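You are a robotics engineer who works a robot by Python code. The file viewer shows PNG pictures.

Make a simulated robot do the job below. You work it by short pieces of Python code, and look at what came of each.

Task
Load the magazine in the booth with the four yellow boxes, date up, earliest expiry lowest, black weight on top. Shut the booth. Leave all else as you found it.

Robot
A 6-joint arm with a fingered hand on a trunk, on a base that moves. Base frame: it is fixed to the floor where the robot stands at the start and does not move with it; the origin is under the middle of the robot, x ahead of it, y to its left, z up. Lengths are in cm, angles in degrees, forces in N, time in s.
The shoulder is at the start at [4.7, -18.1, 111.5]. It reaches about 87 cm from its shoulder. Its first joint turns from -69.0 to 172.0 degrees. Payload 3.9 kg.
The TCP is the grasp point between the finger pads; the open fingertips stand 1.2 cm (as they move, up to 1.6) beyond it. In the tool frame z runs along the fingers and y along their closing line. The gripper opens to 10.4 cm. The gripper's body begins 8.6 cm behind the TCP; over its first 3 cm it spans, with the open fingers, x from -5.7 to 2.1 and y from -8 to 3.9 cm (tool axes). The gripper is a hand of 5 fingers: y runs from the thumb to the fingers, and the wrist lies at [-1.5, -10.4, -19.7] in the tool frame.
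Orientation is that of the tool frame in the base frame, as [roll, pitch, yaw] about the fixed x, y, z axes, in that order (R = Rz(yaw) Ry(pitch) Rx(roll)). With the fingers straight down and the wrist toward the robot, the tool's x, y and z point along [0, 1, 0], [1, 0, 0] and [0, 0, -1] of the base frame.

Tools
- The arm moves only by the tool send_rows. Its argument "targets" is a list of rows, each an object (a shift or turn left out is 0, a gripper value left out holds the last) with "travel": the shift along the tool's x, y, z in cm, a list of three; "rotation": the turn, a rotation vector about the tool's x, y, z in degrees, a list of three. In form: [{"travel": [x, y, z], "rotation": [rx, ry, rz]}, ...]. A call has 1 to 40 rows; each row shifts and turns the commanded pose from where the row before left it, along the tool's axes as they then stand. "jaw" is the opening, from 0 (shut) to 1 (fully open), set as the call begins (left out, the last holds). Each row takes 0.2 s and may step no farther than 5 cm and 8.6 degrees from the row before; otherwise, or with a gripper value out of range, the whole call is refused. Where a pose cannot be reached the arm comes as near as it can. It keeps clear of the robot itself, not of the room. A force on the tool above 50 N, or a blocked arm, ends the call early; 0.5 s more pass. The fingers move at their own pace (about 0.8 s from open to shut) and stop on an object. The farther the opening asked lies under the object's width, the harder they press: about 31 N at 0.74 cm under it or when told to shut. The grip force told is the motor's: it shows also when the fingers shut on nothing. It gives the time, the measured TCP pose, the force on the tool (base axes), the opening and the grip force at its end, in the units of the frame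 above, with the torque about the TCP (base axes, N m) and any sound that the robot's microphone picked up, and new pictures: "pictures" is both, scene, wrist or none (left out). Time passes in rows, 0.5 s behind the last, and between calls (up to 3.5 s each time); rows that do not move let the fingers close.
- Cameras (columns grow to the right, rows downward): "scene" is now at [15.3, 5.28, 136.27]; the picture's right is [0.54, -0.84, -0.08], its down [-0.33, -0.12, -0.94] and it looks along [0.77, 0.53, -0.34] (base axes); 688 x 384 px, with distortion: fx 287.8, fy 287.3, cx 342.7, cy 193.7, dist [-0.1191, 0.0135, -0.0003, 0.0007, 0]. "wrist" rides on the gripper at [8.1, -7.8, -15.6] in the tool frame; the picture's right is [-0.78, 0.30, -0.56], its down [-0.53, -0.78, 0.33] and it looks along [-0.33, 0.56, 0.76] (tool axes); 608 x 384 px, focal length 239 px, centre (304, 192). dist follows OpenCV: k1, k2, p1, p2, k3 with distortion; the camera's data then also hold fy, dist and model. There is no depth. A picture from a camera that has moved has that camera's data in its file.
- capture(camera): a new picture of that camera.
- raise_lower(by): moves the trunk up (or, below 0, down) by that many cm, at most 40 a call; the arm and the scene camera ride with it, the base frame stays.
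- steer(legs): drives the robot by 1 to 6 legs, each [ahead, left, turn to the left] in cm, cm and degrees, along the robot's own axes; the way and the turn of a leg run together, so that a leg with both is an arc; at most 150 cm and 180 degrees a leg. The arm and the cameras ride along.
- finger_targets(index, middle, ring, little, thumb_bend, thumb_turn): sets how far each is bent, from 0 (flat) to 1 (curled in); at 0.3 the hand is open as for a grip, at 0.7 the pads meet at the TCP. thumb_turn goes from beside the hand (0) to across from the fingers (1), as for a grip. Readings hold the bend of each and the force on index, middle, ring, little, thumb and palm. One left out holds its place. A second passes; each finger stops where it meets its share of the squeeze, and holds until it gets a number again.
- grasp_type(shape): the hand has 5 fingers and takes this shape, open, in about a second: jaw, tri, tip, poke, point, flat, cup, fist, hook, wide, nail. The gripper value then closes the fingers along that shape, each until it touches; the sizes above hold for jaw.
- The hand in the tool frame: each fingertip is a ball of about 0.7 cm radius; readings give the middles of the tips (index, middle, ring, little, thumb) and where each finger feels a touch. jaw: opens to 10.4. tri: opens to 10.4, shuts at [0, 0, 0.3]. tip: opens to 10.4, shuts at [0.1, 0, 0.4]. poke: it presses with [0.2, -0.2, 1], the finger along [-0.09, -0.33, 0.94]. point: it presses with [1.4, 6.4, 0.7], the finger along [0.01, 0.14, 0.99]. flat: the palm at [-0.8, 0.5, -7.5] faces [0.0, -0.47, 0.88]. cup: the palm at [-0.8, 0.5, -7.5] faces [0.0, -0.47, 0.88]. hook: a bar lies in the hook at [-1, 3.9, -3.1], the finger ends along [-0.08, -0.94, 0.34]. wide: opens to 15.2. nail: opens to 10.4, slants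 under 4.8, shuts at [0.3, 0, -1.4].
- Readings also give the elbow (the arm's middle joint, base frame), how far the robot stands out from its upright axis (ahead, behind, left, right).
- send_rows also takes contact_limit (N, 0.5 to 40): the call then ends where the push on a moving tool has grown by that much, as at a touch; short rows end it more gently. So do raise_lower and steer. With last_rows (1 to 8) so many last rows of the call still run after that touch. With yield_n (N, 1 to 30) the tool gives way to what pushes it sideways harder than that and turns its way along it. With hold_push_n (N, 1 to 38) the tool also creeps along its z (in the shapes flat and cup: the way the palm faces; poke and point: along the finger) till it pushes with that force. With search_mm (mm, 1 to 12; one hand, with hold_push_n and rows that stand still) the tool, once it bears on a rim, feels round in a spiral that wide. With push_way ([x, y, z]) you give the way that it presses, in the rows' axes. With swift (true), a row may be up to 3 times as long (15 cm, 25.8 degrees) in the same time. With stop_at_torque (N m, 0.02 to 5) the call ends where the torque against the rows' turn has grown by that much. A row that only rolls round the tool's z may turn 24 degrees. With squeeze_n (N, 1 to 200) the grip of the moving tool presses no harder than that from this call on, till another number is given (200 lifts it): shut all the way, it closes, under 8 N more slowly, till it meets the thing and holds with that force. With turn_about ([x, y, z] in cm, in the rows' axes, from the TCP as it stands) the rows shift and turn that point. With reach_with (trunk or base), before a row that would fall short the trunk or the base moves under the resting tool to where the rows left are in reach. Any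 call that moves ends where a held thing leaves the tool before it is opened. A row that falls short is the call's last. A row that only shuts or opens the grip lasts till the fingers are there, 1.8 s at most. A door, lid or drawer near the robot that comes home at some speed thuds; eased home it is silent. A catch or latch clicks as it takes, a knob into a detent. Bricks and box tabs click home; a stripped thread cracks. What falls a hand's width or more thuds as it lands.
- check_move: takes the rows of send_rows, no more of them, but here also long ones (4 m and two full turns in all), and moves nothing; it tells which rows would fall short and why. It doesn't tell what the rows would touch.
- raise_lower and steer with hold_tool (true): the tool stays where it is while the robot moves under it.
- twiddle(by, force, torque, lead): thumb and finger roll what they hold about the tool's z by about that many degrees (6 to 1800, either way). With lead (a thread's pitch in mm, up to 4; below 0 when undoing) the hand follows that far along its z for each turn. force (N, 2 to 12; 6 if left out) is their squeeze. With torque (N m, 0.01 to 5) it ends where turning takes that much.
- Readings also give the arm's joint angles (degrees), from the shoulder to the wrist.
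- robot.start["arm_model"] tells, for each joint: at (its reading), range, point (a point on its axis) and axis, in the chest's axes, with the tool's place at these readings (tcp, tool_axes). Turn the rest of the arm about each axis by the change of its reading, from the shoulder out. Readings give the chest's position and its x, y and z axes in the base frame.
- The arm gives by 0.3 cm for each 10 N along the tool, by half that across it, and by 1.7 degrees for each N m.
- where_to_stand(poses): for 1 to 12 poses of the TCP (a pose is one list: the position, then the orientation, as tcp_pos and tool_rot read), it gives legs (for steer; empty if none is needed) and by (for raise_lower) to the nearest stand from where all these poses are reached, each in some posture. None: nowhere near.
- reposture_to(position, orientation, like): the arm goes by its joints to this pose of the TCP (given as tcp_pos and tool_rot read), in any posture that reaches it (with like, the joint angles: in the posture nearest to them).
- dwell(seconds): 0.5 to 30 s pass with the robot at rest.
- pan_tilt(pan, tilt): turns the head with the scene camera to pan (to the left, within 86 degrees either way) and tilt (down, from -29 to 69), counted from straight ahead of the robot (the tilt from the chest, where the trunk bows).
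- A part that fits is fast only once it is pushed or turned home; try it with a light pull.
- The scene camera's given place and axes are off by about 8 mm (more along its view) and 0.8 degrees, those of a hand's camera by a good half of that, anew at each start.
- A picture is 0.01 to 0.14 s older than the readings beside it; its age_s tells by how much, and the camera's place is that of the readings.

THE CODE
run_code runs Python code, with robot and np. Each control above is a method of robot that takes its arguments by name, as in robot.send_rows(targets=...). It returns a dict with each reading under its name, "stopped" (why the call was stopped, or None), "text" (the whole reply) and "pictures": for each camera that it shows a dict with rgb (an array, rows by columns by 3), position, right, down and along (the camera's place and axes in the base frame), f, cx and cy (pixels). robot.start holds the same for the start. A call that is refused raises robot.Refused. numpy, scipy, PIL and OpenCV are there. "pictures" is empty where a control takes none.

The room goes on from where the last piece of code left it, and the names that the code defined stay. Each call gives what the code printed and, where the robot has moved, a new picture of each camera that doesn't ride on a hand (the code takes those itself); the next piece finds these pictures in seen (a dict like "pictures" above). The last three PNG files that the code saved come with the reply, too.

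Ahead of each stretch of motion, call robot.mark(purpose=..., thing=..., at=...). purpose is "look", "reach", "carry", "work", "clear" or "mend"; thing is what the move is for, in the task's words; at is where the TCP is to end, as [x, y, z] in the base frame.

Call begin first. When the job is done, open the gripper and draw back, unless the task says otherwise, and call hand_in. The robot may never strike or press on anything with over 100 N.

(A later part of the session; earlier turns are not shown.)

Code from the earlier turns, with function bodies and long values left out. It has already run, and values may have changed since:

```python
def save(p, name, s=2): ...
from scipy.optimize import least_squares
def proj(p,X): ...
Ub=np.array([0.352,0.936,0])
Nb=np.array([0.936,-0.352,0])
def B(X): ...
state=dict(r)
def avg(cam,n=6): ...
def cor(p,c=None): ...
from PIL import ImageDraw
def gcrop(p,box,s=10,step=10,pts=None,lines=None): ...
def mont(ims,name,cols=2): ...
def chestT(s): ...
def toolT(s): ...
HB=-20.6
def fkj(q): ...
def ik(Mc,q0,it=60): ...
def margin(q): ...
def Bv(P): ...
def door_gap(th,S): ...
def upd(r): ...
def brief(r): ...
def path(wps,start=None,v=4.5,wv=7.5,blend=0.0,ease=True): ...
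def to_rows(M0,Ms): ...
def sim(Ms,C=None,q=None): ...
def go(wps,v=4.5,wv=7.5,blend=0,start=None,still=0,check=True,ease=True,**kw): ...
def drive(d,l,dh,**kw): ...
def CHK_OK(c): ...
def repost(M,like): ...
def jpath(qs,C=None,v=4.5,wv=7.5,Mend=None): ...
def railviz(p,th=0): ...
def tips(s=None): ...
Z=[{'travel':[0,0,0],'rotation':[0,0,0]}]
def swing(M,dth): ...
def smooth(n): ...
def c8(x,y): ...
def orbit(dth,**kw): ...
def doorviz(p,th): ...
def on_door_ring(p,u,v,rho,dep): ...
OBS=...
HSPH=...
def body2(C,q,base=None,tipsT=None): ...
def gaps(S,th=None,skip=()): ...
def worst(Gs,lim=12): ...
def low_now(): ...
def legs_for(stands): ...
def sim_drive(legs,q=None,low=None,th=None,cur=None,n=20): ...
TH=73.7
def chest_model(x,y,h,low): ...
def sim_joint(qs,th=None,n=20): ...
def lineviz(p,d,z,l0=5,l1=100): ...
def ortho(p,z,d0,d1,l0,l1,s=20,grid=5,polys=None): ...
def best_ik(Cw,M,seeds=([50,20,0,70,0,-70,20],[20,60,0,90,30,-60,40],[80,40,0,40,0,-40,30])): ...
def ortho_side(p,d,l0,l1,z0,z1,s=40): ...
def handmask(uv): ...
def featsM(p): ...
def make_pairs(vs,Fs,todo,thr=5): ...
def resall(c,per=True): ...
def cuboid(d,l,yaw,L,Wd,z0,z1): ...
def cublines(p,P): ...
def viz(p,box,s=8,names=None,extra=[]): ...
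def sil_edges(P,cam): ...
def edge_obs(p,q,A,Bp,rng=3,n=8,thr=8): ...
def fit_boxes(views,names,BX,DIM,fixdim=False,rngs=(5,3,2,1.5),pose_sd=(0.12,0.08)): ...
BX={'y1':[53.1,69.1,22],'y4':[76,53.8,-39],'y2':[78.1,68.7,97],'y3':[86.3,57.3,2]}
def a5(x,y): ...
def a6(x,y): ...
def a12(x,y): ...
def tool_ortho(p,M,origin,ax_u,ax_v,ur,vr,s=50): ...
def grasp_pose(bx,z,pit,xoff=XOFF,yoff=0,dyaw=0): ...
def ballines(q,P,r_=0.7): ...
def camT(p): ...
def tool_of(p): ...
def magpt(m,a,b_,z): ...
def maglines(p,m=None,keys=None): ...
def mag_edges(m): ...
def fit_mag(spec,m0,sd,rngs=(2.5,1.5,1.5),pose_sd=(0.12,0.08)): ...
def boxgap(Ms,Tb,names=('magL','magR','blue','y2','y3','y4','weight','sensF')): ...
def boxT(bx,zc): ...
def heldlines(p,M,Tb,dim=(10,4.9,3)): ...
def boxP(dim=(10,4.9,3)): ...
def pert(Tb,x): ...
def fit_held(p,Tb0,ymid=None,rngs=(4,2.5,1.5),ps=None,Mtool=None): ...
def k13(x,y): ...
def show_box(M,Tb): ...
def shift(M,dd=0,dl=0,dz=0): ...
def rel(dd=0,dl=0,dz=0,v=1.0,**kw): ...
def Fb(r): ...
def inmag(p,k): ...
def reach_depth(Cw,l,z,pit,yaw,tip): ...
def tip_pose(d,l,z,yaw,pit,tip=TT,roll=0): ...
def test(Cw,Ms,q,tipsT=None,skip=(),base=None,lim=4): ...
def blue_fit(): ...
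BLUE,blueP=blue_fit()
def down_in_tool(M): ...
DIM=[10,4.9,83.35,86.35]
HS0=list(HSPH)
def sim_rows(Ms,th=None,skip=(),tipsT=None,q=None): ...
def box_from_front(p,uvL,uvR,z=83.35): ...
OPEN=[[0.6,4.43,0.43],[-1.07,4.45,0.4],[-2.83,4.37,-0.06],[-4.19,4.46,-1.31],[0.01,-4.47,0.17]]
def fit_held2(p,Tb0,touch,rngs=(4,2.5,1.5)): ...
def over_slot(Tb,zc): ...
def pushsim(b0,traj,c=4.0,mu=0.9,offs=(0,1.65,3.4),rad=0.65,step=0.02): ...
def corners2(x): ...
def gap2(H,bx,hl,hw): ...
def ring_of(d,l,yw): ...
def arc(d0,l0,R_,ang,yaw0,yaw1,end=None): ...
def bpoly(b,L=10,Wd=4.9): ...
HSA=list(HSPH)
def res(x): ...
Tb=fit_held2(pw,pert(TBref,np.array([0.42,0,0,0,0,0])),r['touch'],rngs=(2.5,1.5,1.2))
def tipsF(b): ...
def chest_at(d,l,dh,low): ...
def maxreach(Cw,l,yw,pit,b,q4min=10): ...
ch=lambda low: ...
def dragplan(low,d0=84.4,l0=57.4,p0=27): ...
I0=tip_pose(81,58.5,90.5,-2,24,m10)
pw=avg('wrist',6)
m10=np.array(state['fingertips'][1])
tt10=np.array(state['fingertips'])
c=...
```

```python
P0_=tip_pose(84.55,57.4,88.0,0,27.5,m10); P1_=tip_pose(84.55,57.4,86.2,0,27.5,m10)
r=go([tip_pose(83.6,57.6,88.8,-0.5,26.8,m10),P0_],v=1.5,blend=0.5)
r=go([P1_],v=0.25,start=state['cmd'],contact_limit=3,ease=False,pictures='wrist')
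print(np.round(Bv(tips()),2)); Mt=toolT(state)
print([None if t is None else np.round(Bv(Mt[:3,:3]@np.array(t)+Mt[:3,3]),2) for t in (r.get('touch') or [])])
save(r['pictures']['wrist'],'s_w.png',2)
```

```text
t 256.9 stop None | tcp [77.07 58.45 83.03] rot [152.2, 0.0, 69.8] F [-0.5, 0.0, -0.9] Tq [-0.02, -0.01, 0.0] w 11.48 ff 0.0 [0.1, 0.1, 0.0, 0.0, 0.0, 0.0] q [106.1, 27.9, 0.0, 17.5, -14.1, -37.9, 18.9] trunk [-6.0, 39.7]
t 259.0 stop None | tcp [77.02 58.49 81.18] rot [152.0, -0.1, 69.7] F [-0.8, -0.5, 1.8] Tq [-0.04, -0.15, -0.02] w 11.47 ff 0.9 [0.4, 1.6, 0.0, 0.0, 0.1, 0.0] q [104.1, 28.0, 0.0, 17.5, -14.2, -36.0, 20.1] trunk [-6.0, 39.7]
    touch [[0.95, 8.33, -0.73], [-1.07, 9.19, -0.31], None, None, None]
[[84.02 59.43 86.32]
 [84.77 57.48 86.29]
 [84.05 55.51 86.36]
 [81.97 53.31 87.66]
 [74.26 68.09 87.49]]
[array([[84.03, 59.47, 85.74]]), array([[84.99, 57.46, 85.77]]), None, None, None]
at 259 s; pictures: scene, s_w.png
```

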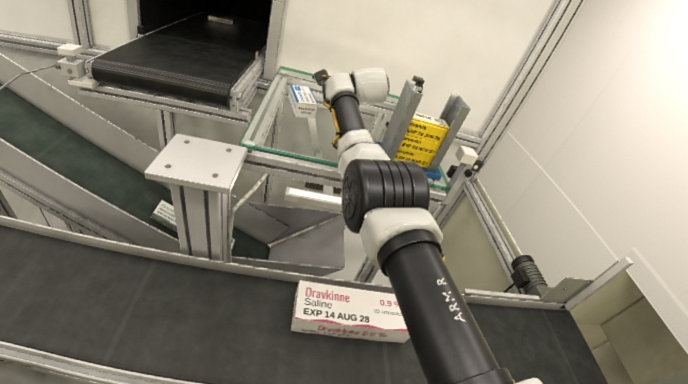

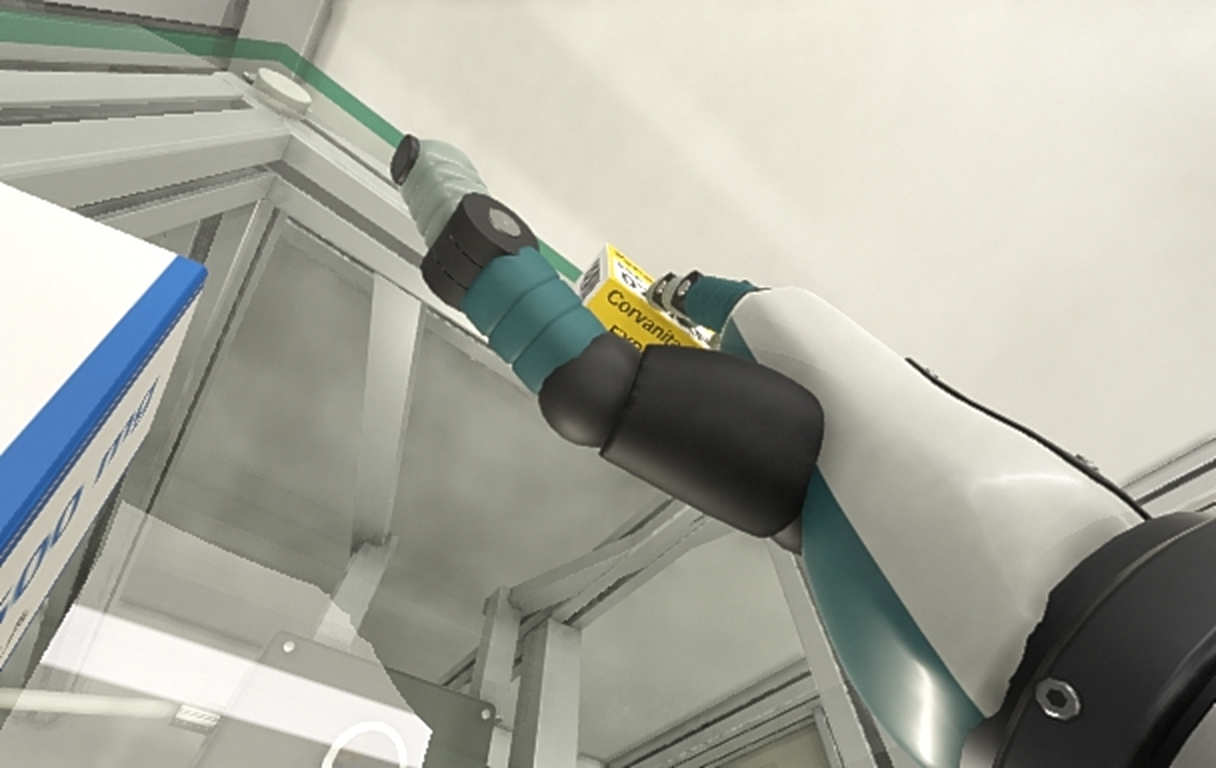

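```python
Q1=tip_pose(82,57.7,86.2,-1.5,23.3,m10); Q2=tip_pose(78,58.2,86.2,-4,18.5,m10); Q3=tip_pose(71,58.7,86.2,-7.5,13,m10); Q4=tip_pose(61.6,58.8,86.2,-12,10,m10)
robot.mark(purpose='work',thing='yellow box 07 JAN 29',at=[float(x) for x in Q4[:3,3]])
Mc=state['cmd']; M0,Ms=path([Q1,Q2],Mc,0.5,7.5,0,True); rows=Z*3+to_rows(M0,Ms); print(len(rows))
r=upd(robot.send_rows(targets=rows,hold_push_n=4,push_way=down_in_tool(Q1),pictures='wrist')); brief(r)
print(np.round(Bv(tips()),2)); save(r['pictures']['wrist'],'t_w.png',2)
```

```text
19
t 263.3 stop None | tcp [69.69 59.81 80.52] rot [161.3, -0.2, 65.5] F [-1.0, -0.2, 0.9] Tq [0.02, -0.01, -0.03] w 11.4 ff 0.1 [0.0, 0.0, 0.0, 0.1, 0.0, 0.0] q [86.7, 27.4, 0.0, 55.2, -8.4, -68.7, 23.4] trunk [-6.0, 39.7]
[[77.19 60.17 84.23]
 [78.21 58.2  84.2 ]
 [77.27 56.32 84.54]
 [75.22 54.2  86.11]
 [68.76 69.46 87.15]]
at 263 s; pictures: scene, t_w.png
```

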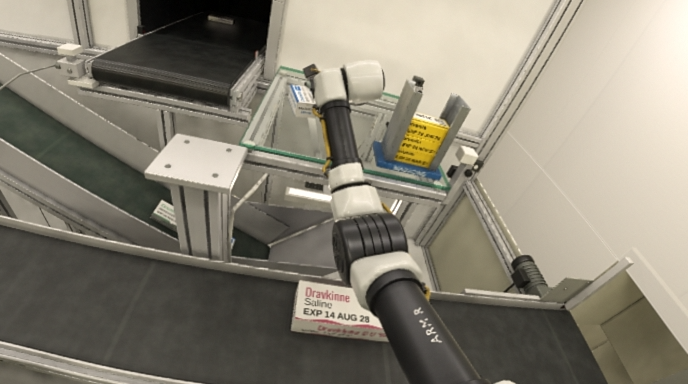

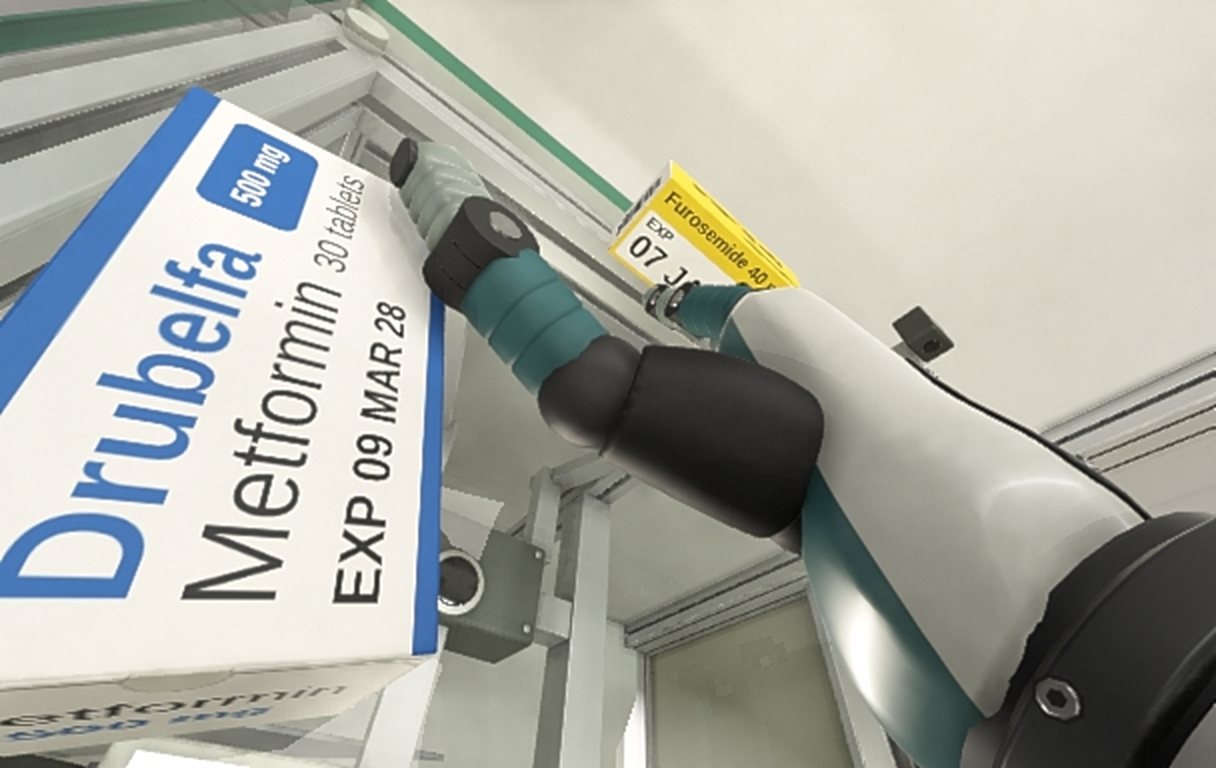

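```python
print(r['text'][-500:])
pw=avg('wrist',6); ps=avg('scene',6)
DS=[10,3.0,83.35,88.25]
gcrop(pw,(290,65,410,165),10,lines=cublines(pw,cuboid(81.5,57.4,0,*DS))).save('u_c.png')
bl=cuboid(BLUE[0],BLUE[1],BLUE[2]+90,BLUE[3],BLUE[4],83.35,BLUE[5])
mont([gcrop(pw,(0,20,260,384),3,step=20,lines=cublines(pw,bl)),gcrop(ps,(270,50,410,170),8,lines=cublines(ps,bl)+cublines(ps,cuboid(81.5,57.4,0,*DS)))],'u_c2.png')
print({k:v for k,v in gaps(body2(chestT(state),np.array(state['joint angles'])),TH).items() if v[0]<4})
```

```text
.2, 7.39, -3.42], [9.59, 0.62, -6.75]]
joint angles: [86.7, 27.4, 0.0, 55.2, -8.4, -68.7, 23.4]
elbow: [125.08, 17.5, 81.44]
joints allow a turn about the tool's z of: [40.0, -60.0]
trunk travel left (down, up): [-6.0, 39.7]
robot x, y, heading: [77.26, 37.04, 18.6]
stands out: [82.7, 29.1, 28.8, 66.6]
chest position: [85.2, 39.04, 93.54]
chest axes: [[0.8691, 0.2928, -0.3987], [-0.3178, 0.9482, 0.0035], [0.3791, 0.1237, 0.9171]]
head pan, tilt: [-42.0, 22.1]
stops so far: 1, the hardest at 52 N
{'table': (0.7, 'tip'), 'magL': (2.5, 'wrist'), 'blue': (0.4, 'tip')}
at 263 s; pictures: u_c.png
```

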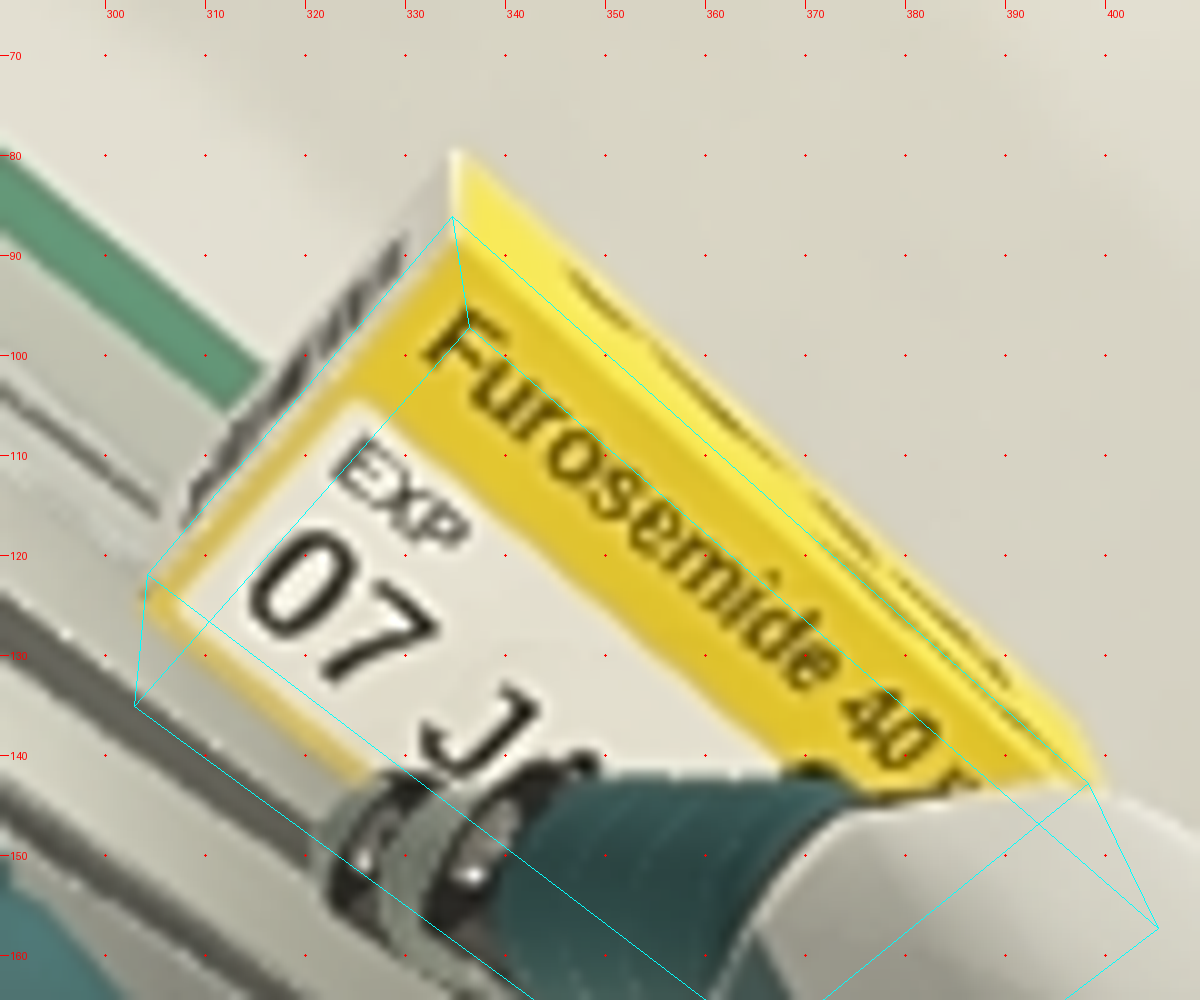

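View /workdir/runs/start0/u_c2.png

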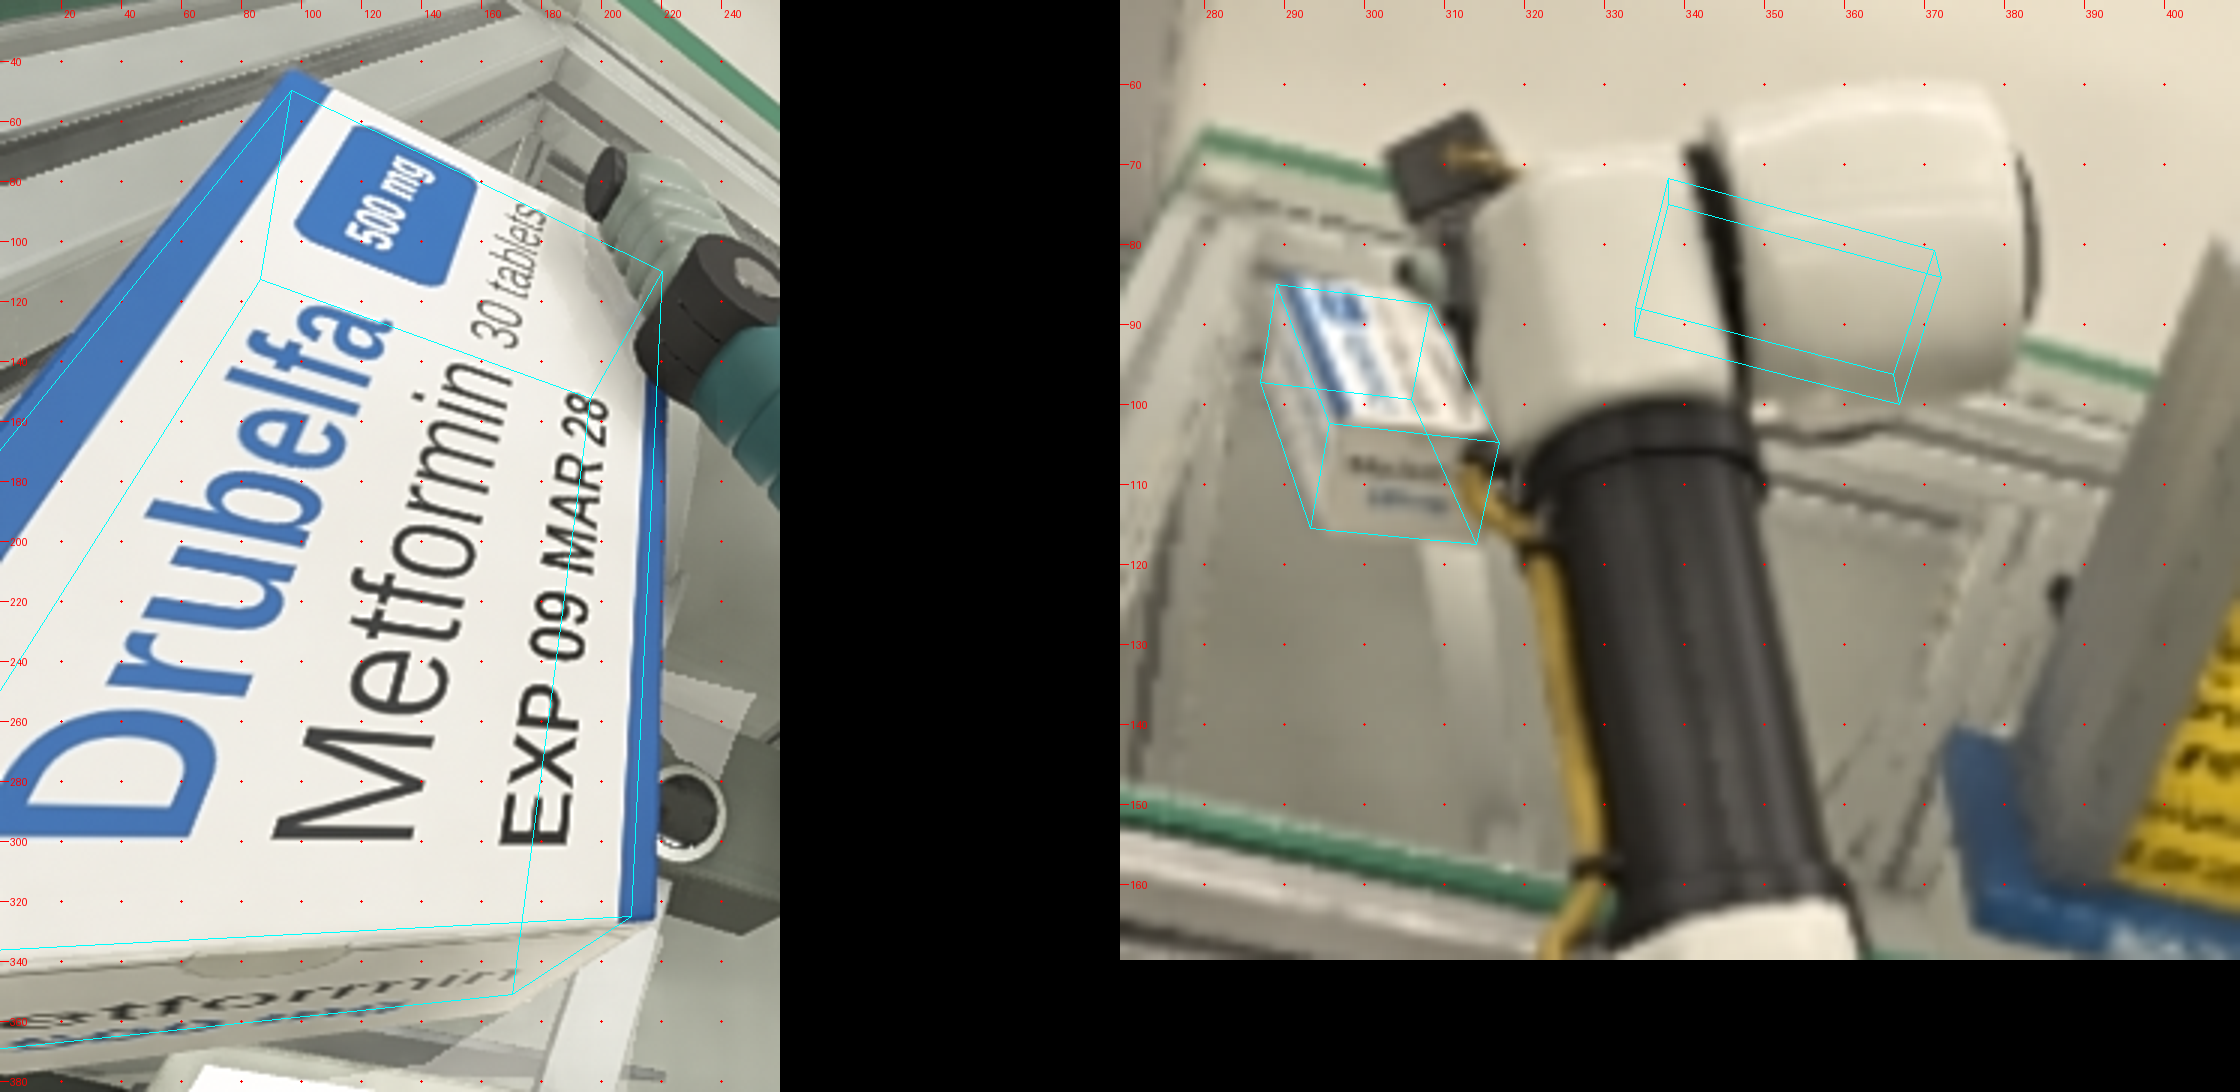

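```python
cw=cor(pw)
def fitc(pts,edges,x0,dims,free_z=False):
    def res(x):
        d_=list(dims); 
        if free_z: d_[2]+=x[3]; d_[3]+=x[3]
        P=cuboid(*x[:3],*d_); uv=proj(cw,P); R_=[uv[k]-np.array(v) for k,v in pts.items()]
        for (a,b_),u in edges:
            t=uv[b_]-uv[a]; t/=np.linalg.norm(t); e=np.array(u)-uv[a]; R_.append([t[0]*e[1]-t[1]*e[0]])
        return np.concatenate(R_)
    s_=least_squares(res,list(x0)+([0] if free_z else [])); print(np.round(s_.x,2),np.round(s_.fun,1)); return s_.x
pts={0:(302.8,124.5),4:(335.3,88.3),7:(335.2,79.0),6:(397.5,136)}
edges=[((0,1),(324.5,143)),((4,5),(393,142))]
xs=fitc(pts,edges,[83,57,0],DS); xs2=fitc(pts,edges,[83,57,0],DS,True)
gcrop(pw,(290,65,420,175),9,lines=cublines(pw,cuboid(*xs,*DS))).save('u_c3.png')
```

```text
[83.37 57.37 -4.19] [ 0.6  0.2 -0.7 -0.  -0.5  1.  -1.6  1.1  1.1  0.1]
[82.83 57.55 -3.18  0.18] [ 0.2  0.7 -0.3 -0.4 -0.5  0.1 -0.5  0.9  0.6  1. ]
at 263 s; pictures: u_c3.png
```

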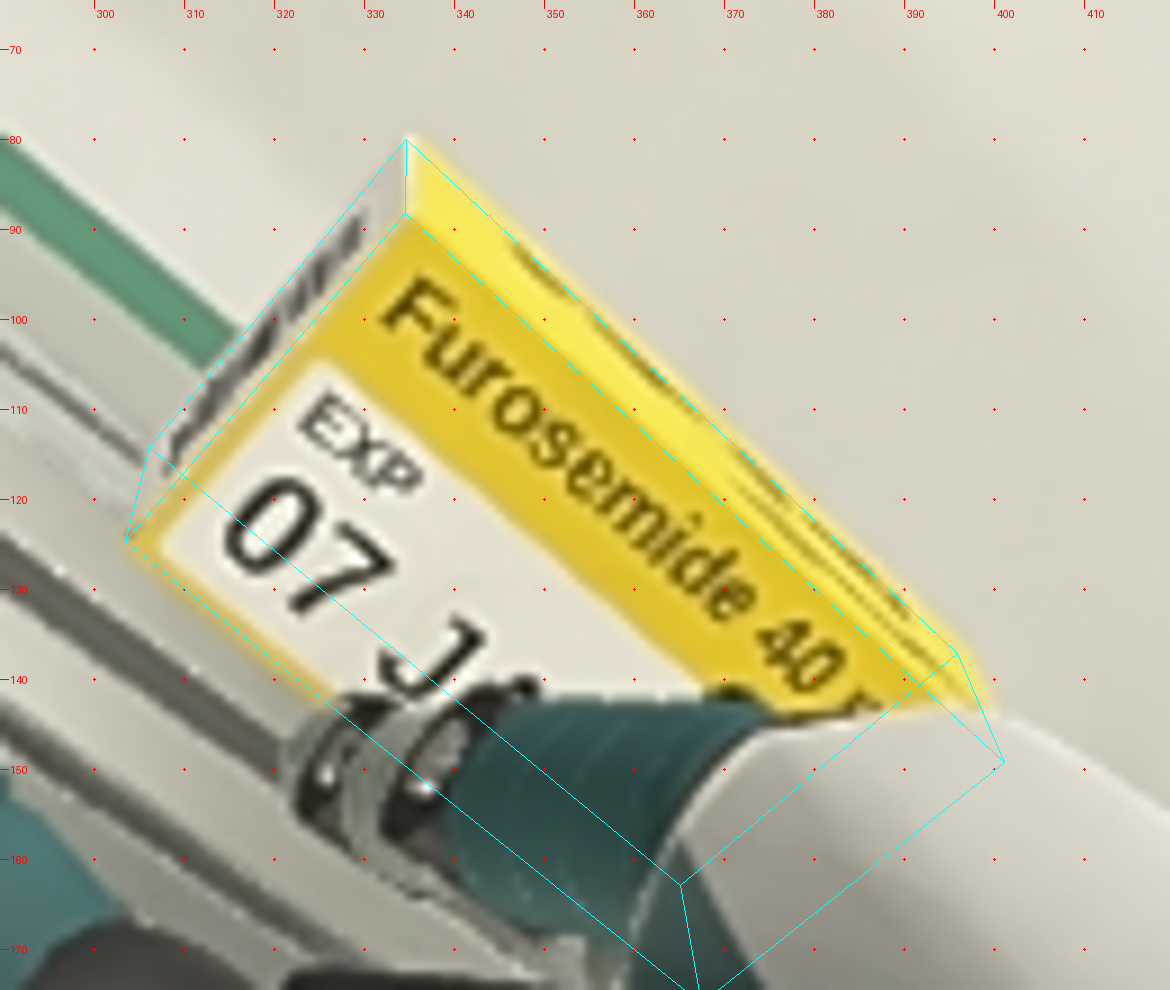

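```python
OBS['table']=([44.5,36,75],[92,79.5,82.8]); OBS['blue']=([59,66,82],[70.5,74.5,86.2]); OBS['y3']=([81.4,52.4,82],[85,62.6,87.7])
def tipsF(b):
    m=np.array([[0.1,-1.09,9.2,-0.8],[0.15,-1.02,8.49,-0.27],[0.3,-1.15,5.89,0.31]])
    i_=np.array([[0.1,0.9,8.47,-1.26],[0.15,0.88,7.93,-0.77],[0.3,0.58,5.95,0.32]]); r_=np.array([[0.1,-3.01,8.63,-1.28],[0.15,-3.0,8.04,-0.95],[0.3,-2.7,6.02,0.17]])
    f=lambda m: np.array([np.interp(b,m[:,0],m[:,k]) for k in (1,2,3)])
    return f(m),np.array([f(i_),f(m),f(r_),[-5.21,7.33,-3.41],[9.59,0.61,-6.78]])
Cn=chestT(state); dn=Cn@np.linalg.inv(chest_model(77.26,37.04,18.6,low_now()))
def chs(low,dh=39.2,dd=0,dl=0):
    X=np.array([77.26,37.04,0])+Nb*dd+Ub*dl
    Cm0=chest_model(77.26,37.04,18.6,low_now()); E=np.linalg.inv(Cm0)@Cn
    return chest_model(X[0],X[1],HB+dh,low)@E
def reach2(Cw,l,z,yw,pit,b,q4min=16):
    m,tt=tipsF(b); q=np.array([100,28,0,40,-10,-50,20.]); best=None
    for d in np.arange(82,91,0.2):
        M=tip_pose(d,l,z,yw,pit,m); q,e=ik(np.linalg.inv(Cw)@M,q)
        if e>0.05 or q[3]<q4min: break
        best=(d,q.copy())
    if best is None: return None
    G=gaps(body2(Cw,best[1],None,tt),TH,('y3',)); return round(best[0],1),np.round(best[1]),{k:v for k,v in G.items() if v[0]<2.5 and v[1]!='tip'}
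for dh in (39.2,52):
  for low in (19,22.2):
    for b,pit in ((0.1,29),(0.15,31),(0.22,33),(0.3,35)):
        print(dh,low,b,pit,reach2(chs(low,dh),57.3,87.0,1,pit,b))
```

```text
39.2 19 0.1 29 (np.float64(85.4), array([109.,  29.,   0.,  19., -11., -38.,  16.]), {'table': (1.7, 'elbow'), 'magL': (2.1, 'wrist')})
39.2 19 0.15 31 (np.float64(85.4), array([110.,  29.,   0.,  17., -13., -35.,  17.]), {'table': (1.9, 'elbow'), 'magL': (2.2, 'wrist'), 'blue': (2.4, 'wrist')})
39.2 19 0.22 33 (np.float64(84.6), array([108.,  29.,   0.,  20., -13., -35.,  17.]), {'table': (1.5, 'elbow'), 'magL': (2.1, 'wrist'), 'blue': (2.3, 'wrist')})
39.2 19 0.3 35 (np.float64(83.8), array([108.,  29.,   0.,  20., -14., -33.,  18.]), {'table': (1.5, 'elbow'), 'magL': (2.1, 'wrist'), 'blue': (2.3, 'wrist')})
39.2 22.2 0.1 29 (np.float64(86.0), array([117.,  29.,   0.,  18., -12., -41.,  13.]), {'table': (0.5, 'elbow')})
39.2 22.2 0.15 31 (np.float64(85.8), array([116.,  30.,   0.,  20., -12., -40.,  13.]), {'table': (0.2, 'elbow')})
39.2 22.2 0.22 33 (np.float64(85.2), array([116.,  30.,   0.,  19., -13., -38.,  14.]), {'table': (0.2, 'elbow')})
39.2 22.2 0.3 35 (np.float64(84.4), array([116.,  29.,   0.,  19., -13., -36.,  15.]), {'table': (0.2, 'elbow')})
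52 19 0.1 29 (np.float64(86.6), array([106.,  47.,   0.,  21.,  -2., -39.,  10.]), {'table': (0.8, 'elbow')})
52 19 0.15 31 (np.float64(86.6), array([108.,  47.,   0.,  18.,  -4., -35.,  10.]), {'table': (1.1, 'elbow')})
52 19 0.22 33 (np.float64(86.0), array([109.,  46.,   0.,  17.,  -5., -33.,  11.]), {'table': (1.3, 'elbow')})
52 19 0.3 35 (np.float64(85.2), array([109.,  46.,   0.,  18.,  -6., -31.,  11.]), {'table': (1.2, 'elbow')})
52 22.2 0.1 29 (np.float64(87.0), array([118.,  47.,   0.,  17.,  -6., -41.,   6.]), {'table': (0.1, 'elbow')})
52 22.2 0.15 31 (np.float64(86.8), array([116.,  47.,   0.,  20.,  -4., -40.,   7.]), {'table': (-0.4, 'elbow')})
52 22.2 0.22 33 (np.float64(86.2), array([116.,  47.,   0.,  19.,  -5., -37.,   7.]), {'table': (-0.2, 'elbow')})
52 22.2 0.3 35 (np.float64(85.4), array([116.,  47.,   0.,  20.,  -5., -36.,   8.]), {'table': (-0.4, 'elbow')})
at 263 s; pictures: none, as the robot has not moved
```

```python
for dh in (48,52,56,60):
  for low in (18,20):
    for b,pit,yw in ((0.2,33,1),(0.2,36,3)):
        print(dh,low,b,pit,reach2(chs(low,dh),57.4,86.6,yw,pit,b,15))
HSPH[:]=HS0
for dh in (39.2,52):
    print('heading',dh)
    for low in (14,18):
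        qs,es,w_=test(chs(low,dh),[grasp_pose([63.5,59,-8],z,8,xoff=1.5) for z in (90.5,85.1)],np.array([80,25,0,70,-10,-95,30.]),OPEN,('y3','table'),None,2.5); print(' grasp',low,np.round(qs[-1]),round(max(es),2),w_)
    for low in (2,6):
        qs,es,w_=test(chs(low,dh),[over_slot(Tb,z) for z in (103.5,102,99,95.3)],np.array([60,50,0,100,25,-100,30.]),OPEN,('y3','table','magL','magR'),None,4); print(' slot',low,np.round(qs[0]),np.round(qs[-1]),round(max(es),2),w_)
HSPH[:]=HSA
```

```text
48 18 0.2 33 (np.float64(85.8), array([105.,  41.,   0.,  19.,  -7., -32.,  15.]), {'table': (1.2, 'elbow'), 'blue': (1.8, 'wrist')})
48 18 0.2 36 (np.float64(86.2), array([103.,  42.,   0.,  19.,  -3., -28.,  11.]), {'table': (0.7, 'elbow'), 'blue': (1.5, 'wrist')})
48 20 0.2 33 (np.float64(86.2), array([111.,  41.,   0.,  17.,  -8., -33.,  12.]), {'table': (0.6, 'elbow'), 'blue': (2.0, 'wrist')})
48 20 0.2 36 (np.float64(86.6), array([108.,  42.,   0.,  19.,  -3., -30.,   9.]), {'table': (-0.2, 'elbow'), 'blue': (1.7, 'cam')})
52 18 0.2 33 (np.float64(86.0), array([103.,  46.,   0.,  21.,  -3., -33.,  13.]), {'table': (0.9, 'elbow'), 'blue': (2.0, 'wrist')})
52 18 0.2 36 (np.float64(86.4), array([101.,  47.,   0.,  21.,   1., -29.,   9.]), {'table': (0.3, 'elbow'), 'blue': (1.6, 'wrist')})
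52 20 0.2 33 (np.float64(86.4), array([110.,  47.,   0.,  18.,  -5., -34.,  10.]), {'table': (0.4, 'elbow'), 'blue': (2.2, 'wrist')})
52 20 0.2 36 (np.float64(86.8), array([108.,  48.,   0.,  19.,   0., -30.,   6.]), {'table': (-0.3, 'elbow'), 'blue': (1.7, 'cam')})
56 18 0.2 33 (np.float64(86.2), array([103.,  52.,   0.,  19.,  -1., -32.,  10.]), {'table': (1.1, 'elbow'), 'blue': (2.1, 'wrist')})
56 18 0.2 36 (np.float64(86.6), array([102.,  53.,   0.,  19.,   4., -28.,   6.]), {'table': (0.6, 'elbow'), 'blue': (1.7, 'cam')})
56 20 0.2 33 (np.float64(86.4), array([108.,  52.,   0.,  20.,  -1., -35.,   8.]), {'table': (0.1, 'elbow'), 'blue': (2.4, 'wrist')})
56 20 0.2 36 (np.float64(86.8), array([106.,  53.,   0.,  21.,   5., -31.,   5.]), {'table': (-0.5, 'elbow'), 'blue': (1.7, 'cam')})
60 18 0.2 33 (np.float64(86.2), array([102.,  57.,   0.,  19.,   3., -32.,   8.]), {'table': (1.2, 'elbow'), 'blue': (2.3, 'wrist')})
60 18 0.2 36 (np.float64(86.0), array([-30., 108.,   0.,  34.,  24.,  -2., 122.]), {'table': (-0.8, 'wrist'), 'magL': (-4.0, 'fore'), 'blue': (1.7, 'cam'), 'weight': (-0.9, 'wrist')})
60 20 0.2 33 (np.float64(86.4), array([110.,  58.,   0.,  17.,   1., -34.,   5.]), {'table': (0.6, 'elbow')})
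60 20 0.2 36 None
heading 39.2
 grasp 14 [ 87.  25.   0.  60.  -9. -87.  25.] 0.01 {}
 grasp 18 [ 95.  26.   0.  61. -10. -92.  22.] 0.01 {}
 slot 2 [  56.   50.    0.   99.   25. -106.   30.] [ 36.  58.   0. 104.  31. -93.  42.] 0.0 {}
 slot 6 [  68.   50.    0.   99.   24. -113.   26.] [ 44.  63.   0. 107.  37. -97.  43.] 0.01 {}
heading 52
 grasp 14 [ 73.  49.   0.  71.   8. -91.  32.] 0.01 {}
 grasp 18 [ 84.  50.   0.  71.   7. -96.  27.] 0.01 {}
 slot 2 [ 32.  90.   0. 110.  65. -98.  62.] [ 16.  90.   0. 115.  64. -92.  74.] 15.07 {}
 slot 6 [  46.   90.    0.  108.   65. -100.   56.] [ 31.  90.   0. 115.  68. -97.  69.] 15.92 {}
at 263 s; pictures: none, as the robot has not moved
```

```python
m20,tt20=tipsF(0.2); m10=np.array([-1.09,9.2,-0.8]); tt10=tipsF(0.1)[1]; m33,tt33=tipsF(0.3)
Mc=toolT(state); qn=np.array(state['joint angles'])
U1=shift(Mc,0,0,3); U2=tip_pose(78.5,58,93,-1,27,m10)
M0,Ms=path([U1,U2],None,2.0,7.5,1.0,False); qs,es,Gs=sim_rows(Ms,TH); print('lift',round(max(es),2),worst(Gs,3)); q=qs[-1]
for dh in (43,47,50.5):
    qs,es,w_=test(chs(16.5,dh),[U2],q,tt10,(),None,3); q=qs[-1]; print(dh,np.round(q),round(es[0],2),w_)
Cw=chs(18.7,50.5); U3=shift(U2,0,0,-2.2)
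HK=tip_pose(86.05,57.4,86.6,1.5,34,m20)
M0,Ms=path([shift(HK,-0.6,0,2),HK],U3,1.5,7.5,0,False); qs,es=sim(Ms,Cw,q)
for M,q_,e in zip(Ms,qs,es):
    G=gaps(body2(Cw,q_,None,tt10),TH); print(np.round(Bv(M[:3,:3]@m10+M[:3,3])[0],1),np.round(q_),round(e,2),{k:v for k,v in G.items() if v[0]<2.0})
t0=Bv(HK[:3,:3]@m33+HK[:3,3])[0]; print('curled tip',np.round(t0,1))
def hookpath(z=85.6): return [tip_pose(t0[0]-1.5,57.5,z,0.5,29,m33),tip_pose(79.5,57.9,z,-2,21,m33),tip_pose(73,58.4,z,-5,13,m33),tip_pose(62.7,58.8,z,-9,7,m33)]
M0,Ms=path(hookpath(),HK,1.5,7.5,0,False); qs,es=sim(Ms,Cw,qs[-1])
for M,q_,e in zip(Ms,qs,es):
    G=gaps(body2(Cw,q_,None,tt33),TH,('y3',)); print(np.round(Bv(M[:3,:3]@m33+M[:3,3])[0],1),np.round(q_),round(e,2),{k:v for k,v in G.items() if v[0]<2.0})
```

```text
lift 0.0 {'table': (2.6, 'tip', 0), 'magL': (1.1, 'wrist', 3), 'blue': (2.1, 'tip', 0), 'y3': (2.4, 'tip', 0)}
43 [ 87.  35.   0.  61.  -4. -67.  20.] 0.01 {'table': (2.9, 'elbow', 0), 'magL': (1.1, 'wrist', 0)}
47 [ 83.  43.   0.  64.   1. -68.  22.] 0.01 {'table': (2.5, 'elbow', 0), 'magL': (1.1, 'wrist', 0)}
50.5 [ 79.  50.   0.  66.   5. -69.  24.] 0.01 {'table': (2.4, 'elbow', 0), 'magL': (1.1, 'wrist', 0)}
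[79.7 57.9 90.7] [ 81.  51.   0.  64.   6. -66.  23.] 0.0 {'table': (1.0, 'elbow'), 'magL': (0.7, 'wrist')}
[80.9 57.8 90.6] [ 83.  50.   0.  60.   5. -62.  22.] 0.0 {'table': (0.6, 'elbow'), 'magL': (0.5, 'wrist')}
[82.2 57.7 90.5] [ 86.  49.   0.  55.   4. -58.  20.] 0.0 {'table': (0.2, 'elbow'), 'magL': (0.6, 'wrist')}
[83.4 57.6 90.4] [ 89.  48.   0.  50.   3. -53.  18.] 0.0 {'table': (-0.1, 'elbow'), 'magL': (0.9, 'wrist'), 'y3': (1.9, 'tip')}
[84.6 57.5 90.2] [ 93.  47.   0.  43.   2. -48.  16.] 0.01 {'table': (-0.2, 'elbow'), 'magL': (1.4, 'wrist'), 'y3': (1.7, 'finger')}
[85.8 57.4 90.1] [ 98.  46.   0.  35.   0. -42.  13.] 0.01 {'table': (-0.1, 'elbow'), 'y3': (1.5, 'finger')}
[86.6 57.4 89.4] [101.  45.   0.  28.  -2. -37.  12.] 0.02 {'table': (0.1, 'elbow'), 'y3': (0.7, 'finger')}
[87.  57.4 88.1] [103.  45.   0.  23.  -3. -34.  12.] 0.01 {'table': (0.1, 'elbow'), 'blue': (1.7, 'wrist'), 'y3': (-0.6, 'finger')}
curled tip [84.8 57.3 85.3]
[83.7 57.4 85.5] [101.  45.   0.  30.  -2. -43.  13.] 0.01 {'table': (0.2, 'elbow')}
[82.4 57.6 85.6] [ 99.  45.   0.  35.  -1. -50.  14.] 0.0 {'table': (0.3, 'elbow')}
[81.1 57.7 85.6] [ 97.  45.   0.  40.  -0. -57.  15.] 0.0 {'table': (0.4, 'elbow')}
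[79.8 57.9 85.6] [ 96.  45.   0.  44.  -0. -63.  16.] 0.0 {'table': (0.6, 'elbow')}
[78.4 58.  85.6] [ 94.  46.   0.  49.   1. -68.  18.] 0.0 {'table': (0.7, 'elbow')}
[77.  58.1 85.6] [ 92.  46.   0.  54.   2. -73.  19.] 0.0 {'table': (0.8, 'elbow')}
[75.6 58.2 85.6] [ 90.  46.   0.  58.   2. -78.  20.] 0.0 {'table': (1.1, 'elbow')}
[74.2 58.3 85.6] [ 89.  47.   0.  61.   3. -82.  21.] 0.0 {'table': (1.3, 'elbow')}
[72.8 58.4 85.6] [ 88.  47.   0.  65.   4. -86.  23.] 0.0 {'table': (1.6, 'elbow')}
[71.4 58.5 85.6] [ 85.  48.   0.  69.   5. -90.  24.] 0.0 {'table': (1.9, 'elbow')}
[69.9 58.5 85.6] [ 83.  48.   0.  73.   6. -94.  26.] 0.0 {}
[68.5 58.6 85.6] [ 81.  49.   0.  77.   8. -97.  28.] 0.0 {}
[67.  58.6 85.6] [  80.   50.    0.   81.    9. -101.   30.] 0.0 {}
[65.6 58.7 85.6] [  78.   51.    0.   85.   10. -104.   32.] 0.0 {}
[64.2 58.7 85.6] [  77.   51.    0.   88.   12. -107.   34.] 0.0 {}
[62.7 58.8 85.6] [  75.   52.    0.   91.   13. -110.   36.] 0.0 {}
at 263 s; pictures: none, as the robot has not moved
```

```python
def joints_w(C,q): M,P,A=fkj(q); return P@C[:3,:3].T+C[:3,3],A@C[:3,:3].T
Pw,Aw=joints_w(chestT(state),qn); print('now',np.round(Bv(Pw),1))
Pw2,Aw2=joints_w(Cw,np.array([93,47,0,43,2,-48,16.])); print('crit',np.round(Bv(Pw2),1))
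cs=cor(ps); im=gcrop(ps,(270,40,470,340),4,step=0); dr=ImageDraw.Draw(im)
for nm,c_,r_ in body2(chestT(state),qn):
    if nm in('elbow','fore','wrist','upper'):
        uv=proj(cs,c_)[0]; rr=r_/np.linalg.norm(c_-cs['position'])*288*4; x,y=(uv[0]-270+.5)*4,(uv[1]-40+.5)*4
        dr.ellipse([x-rr,y-rr,x+rr,y+rr],outline={'elbow':(255,0,0),'fore':(0,255,255),'wrist':(0,255,0),'upper':(255,255,0)}[nm])
im.save('v_arm.png')
```

```text
now [[-9.2 55.7 92.1]
 [-4.8 50.3 92.1]
 [ 4.1 51.7 88.1]
 [26.2 55.9 81.6]
 [35.6 58.8 84. ]
 [53.1 59.6 96.4]
 [57.7 59.3 93.3]]
crit [[-8.7 59.5 89.4]
 [-3.3 55.1 89.4]
 [ 6.2 55.3 86.8]
 [29.3 56.7 83.5]
 [39.2 58.2 85.2]
 [57.9 56.7 95.8]
 [63.  56.8 93.9]]
at 263 s; pictures: v_arm.png
```

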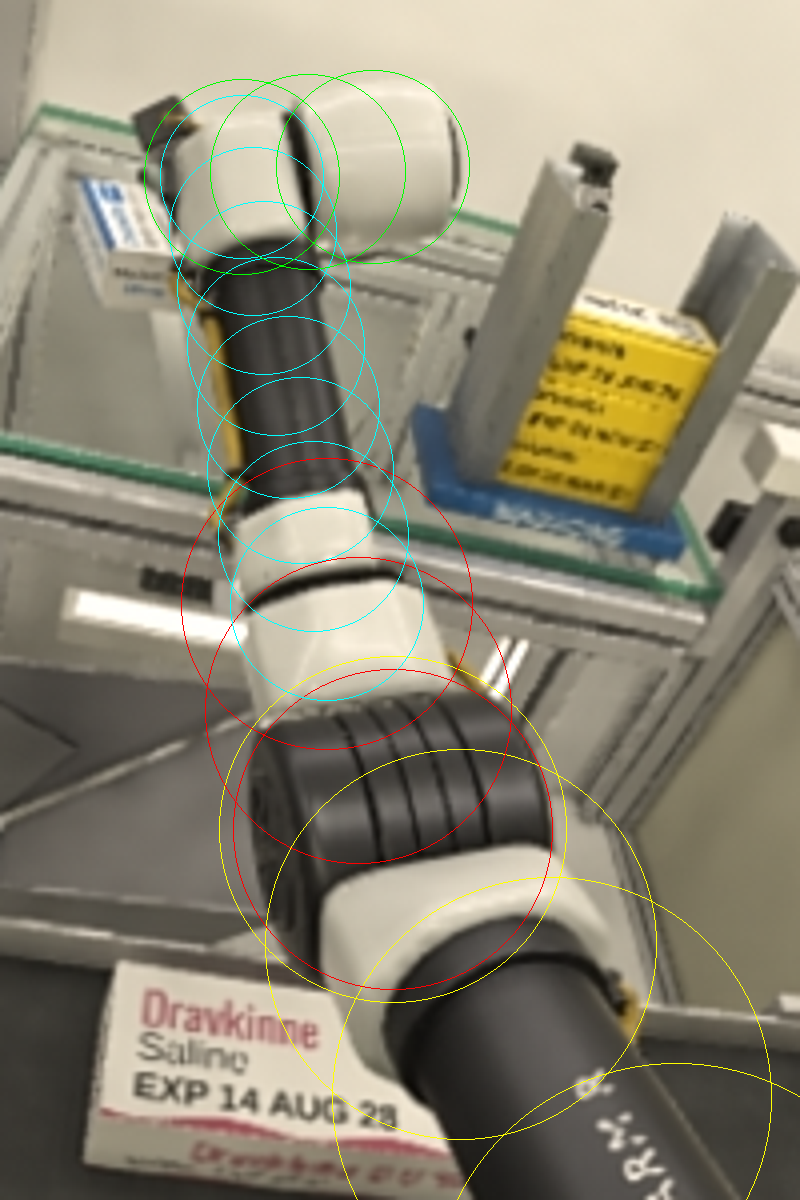

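```python
U1=shift(Mc,0,0.2,3); U2=tip_pose(79.5,59.2,93,-2,25,m10)
M0,Ms=path([U1,U2],None,2.0,7.5,1.0,False); qs,es,Gs=sim_rows(Ms,TH); print('lift',round(max(es),2),worst(Gs,3)); q=qs[-1]
for dh in (43,47,50.5):
    qs,es,w_=test(chs(16.5,dh),[U2],q,tt10,(),None,3); q=qs[-1]; print(dh,np.round(q),round(es[0],2),w_)
Cw=chs(18.5,50.5); U3=shift(U2,0,0,-2.0)
HK=tip_pose(86.05,57.5,86.6,1,33.5,m20)
def hookin(): return [tip_pose(84.5,58.6,90.6,-0.5,28.5,m10),shift(HK,-0.4,0.1,1.6),HK]
M0,Ms=path(hookin(),U3,1.2,7.5,0,False); qs,es=sim(Ms,Cw,q)
for M,q_,e in zip(Ms,qs,es):
    G=gaps(body2(Cw,q_,None,tt10),TH); print(np.round(Bv(M[:3,:3]@m10+M[:3,3])[0],1),np.round(q_),round(e,2),{k:v for k,v in G.items() if v[0]<2.0})
t0=Bv(HK[:3,:3]@m33+HK[:3,3])[0]
def hookpath(z=85.5): return [tip_pose(t0[0]-1.5,57.6,z,0,28,m33),tip_pose(79.5,58,z,-2.5,20,m33),tip_pose(73,58.4,z,-5,13,m33),tip_pose(62.7,58.8,z,-9,8,m33)]
M0,Ms=path(hookpath(),HK,1.5,7.5,0,False); qs,es,w_=test(Cw,Ms,qs[-1],tt33,('y3',),None,3); print(w_,np.round(qs[-1]))
```

```text
lift 0.0 {'table': (2.3, 'tip', 0), 'magL': (2.4, 'wrist', 0), 'blue': (1.8, 'tip', 0), 'y3': (2.3, 'tip', 1)}
43 [ 93.  32.   0.  52.  -8. -66.  19.] 0.01 {'magL': (2.9, 'wrist', 0)}
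47 [ 90.  39.   0.  56.  -4. -67.  20.] 0.01 {'table': (2.9, 'elbow', 0), 'magL': (2.9, 'wrist', 0)}
50.5 [ 86.  45.   0.  58.   0. -68.  21.] 0.01 {'table': (2.5, 'elbow', 0), 'magL': (2.9, 'wrist', 0)}
[80.6 59.1 90.9] [ 89.  46.   0.  57.   1. -66.  20.] 0.0 {'table': (0.9, 'elbow')}
[81.6 58.9 90.8] [ 91.  46.   0.  52.  -0. -63.  19.] 0.0 {'table': (0.7, 'elbow')}
[82.7 58.8 90.7] [ 94.  45.   0.  47.  -1. -59.  18.] 0.0 {'table': (0.7, 'elbow')}
[83.7 58.7 90.7] [ 97.  44.   0.  42.  -2. -55.  16.] 0.0 {'table': (0.8, 'elbow')}
[84.7 58.5 90.5] [100.  44.   0.  36.  -3. -50.  15.] 0.01 {'table': (1.0, 'elbow')}
[85.4 58.1 90.2] [100.  44.   0.  33.  -3. -45.  14.] 0.0 {'table': (0.7, 'elbow'), 'y3': (1.7, 'finger')}
[86.2 57.8 89.9] [102.  45.   0.  29.  -3. -40.  14.] 0.01 {'table': (0.6, 'elbow'), 'y3': (1.3, 'finger')}
[86.7 57.6 89.2] [103.  45.   0.  24.  -4. -36.  13.] 0.01 {'table': (0.6, 'elbow'), 'y3': (0.5, 'finger')}
[87.  57.5 88.1] [104.  44.   0.  21.  -5. -33.  13.] 0.01 {'table': (0.5, 'elbow'), 'blue': (1.7, 'wrist'), 'y3': (-0.6, 'finger')}
{'table': (0.7, 'elbow', 0), 'magL': (2.3, 'wrist', 5)} [  73.   53.    0.   93.   14. -109.   38.]
at 263 s; pictures: none, as the robot has not moved
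```

```python
HK=tip_pose(86.05,57.5,87.2,1,33.5,m20)
robot.mark(purpose='mend',thing='yellow box 07 JAN 29',at=[float(x) for x in HK[:3,3]])
r=go([U1,U2],v=2.0,blend=1.0)
r=upd(robot.steer(legs=[[0,0,11.3]],hold_tool=True)); brief(r)
x=r['robot x, y, heading']; print('base',np.round(B([x[0],x[1],0])[:2],1),x[2]-HB)
r=upd(robot.raise_lower(by=-2.0)); brief(r)
print(np.round(Bv(tips()),1))
for d_ in (86.05,86.4):
    HK=tip_pose(d_,57.5,87.2,1,33.5,m20)
    M0,Ms=path(hookin(),None,1.2,7.5,0,False); c=robot.check_move(targets=to_rows(M0,Ms)); qs,es,Gs=sim_rows(Ms,TH); print(d_,c['text'][:100],np.round(qs[-1]),worst(Gs,2.5))
```

```text
t 265.0 stop None | tcp [71.64 60.58 88.43] rot [155.2, 0.0, 67.2] F [-0.3, 0.9, -0.4] Tq [0.01, -0.02, -0.01] w 11.4 ff 0.0 [0.0, 0.0, 0.0, 0.0, 0.0, 0.1] q [96.7, 26.0, 0.0, 48.8, -12.0, -64.6, 19.4] trunk [-6.1, 39.6]
t 267.7 stop None | tcp [71.47 60.87 88.51] rot [154.9, 0.1, 67.7] F [0.5, 0.6, 0.4] Tq [-0.02, 0.0, -0.04] w 11.51 ff 0.1 [0.0, 0.0, 0.1, 0.0, 0.1, 0.1] q [87.0, 44.9, 0.0, 58.9, -0.6, -69.2, 21.0] trunk [-6.1, 39.6]
base [-25.2  57. ] 50.5
t 268.6 stop None | tcp [71.31 60.8  86.77] rot [154.9, 0.1, 67.5] F [-0.4, -0.5, 0.8] Tq [0.02, 0.0, 0.02] w 11.49 ff 0.0 [0.0, 0.0, 0.0, 0.0, 0.0, 0.0] q [88.4, 46.4, 0.0, 61.7, 1.1, -71.2, 21.0] trunk [-4.1, 41.6]
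[[78.4 61.5 91.4]
 [79.4 59.5 91.4]
 [78.5 57.6 91.7]
 [76.4 55.4 93. ]
 [69.3 70.5 93.2]]
86.05 every row is in reach
fingertips at the last pose, as now bent (base frame): [[182.6, -0.1, 88.3], [ [107.  44.   0.  18.  -6. -32.  13.] {'table': (0.8, 'elbow', 1), 'y3': (0.1, 'finger', 8), 'blue': (2.3, 'wrist', 8)}
86.4 would fall short: row 9 (row 9: the arm is stretched; short by 1.3 cm and 0.0 degrees; another postu [113.  44.   0.  10. -10. -27.  13.] {'table': (0.8, 'elbow', 1), 'y3': (0.1, 'finger', 8), 'blue': (2.1, 'wrist', 8)}
at 269 s; pictures: scene
```

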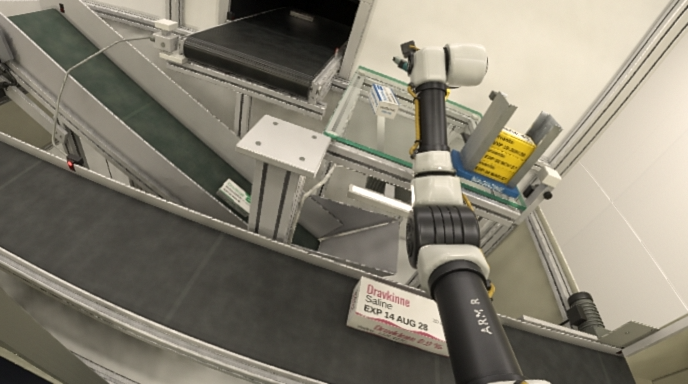

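```python
pw0=pw; pw=avg('wrist',6); save(pw,'w_w.png',2)
gcrop(pw,(260,110,380,200),9,lines=cublines(pw,cuboid(*xs,*DS))+cublines(pw,cuboid(*xs2[:3],10,3,83.53,88.43))).save('w_c.png')
```

```text
at 269 s; pictures: w_w.png, w_c.png
```

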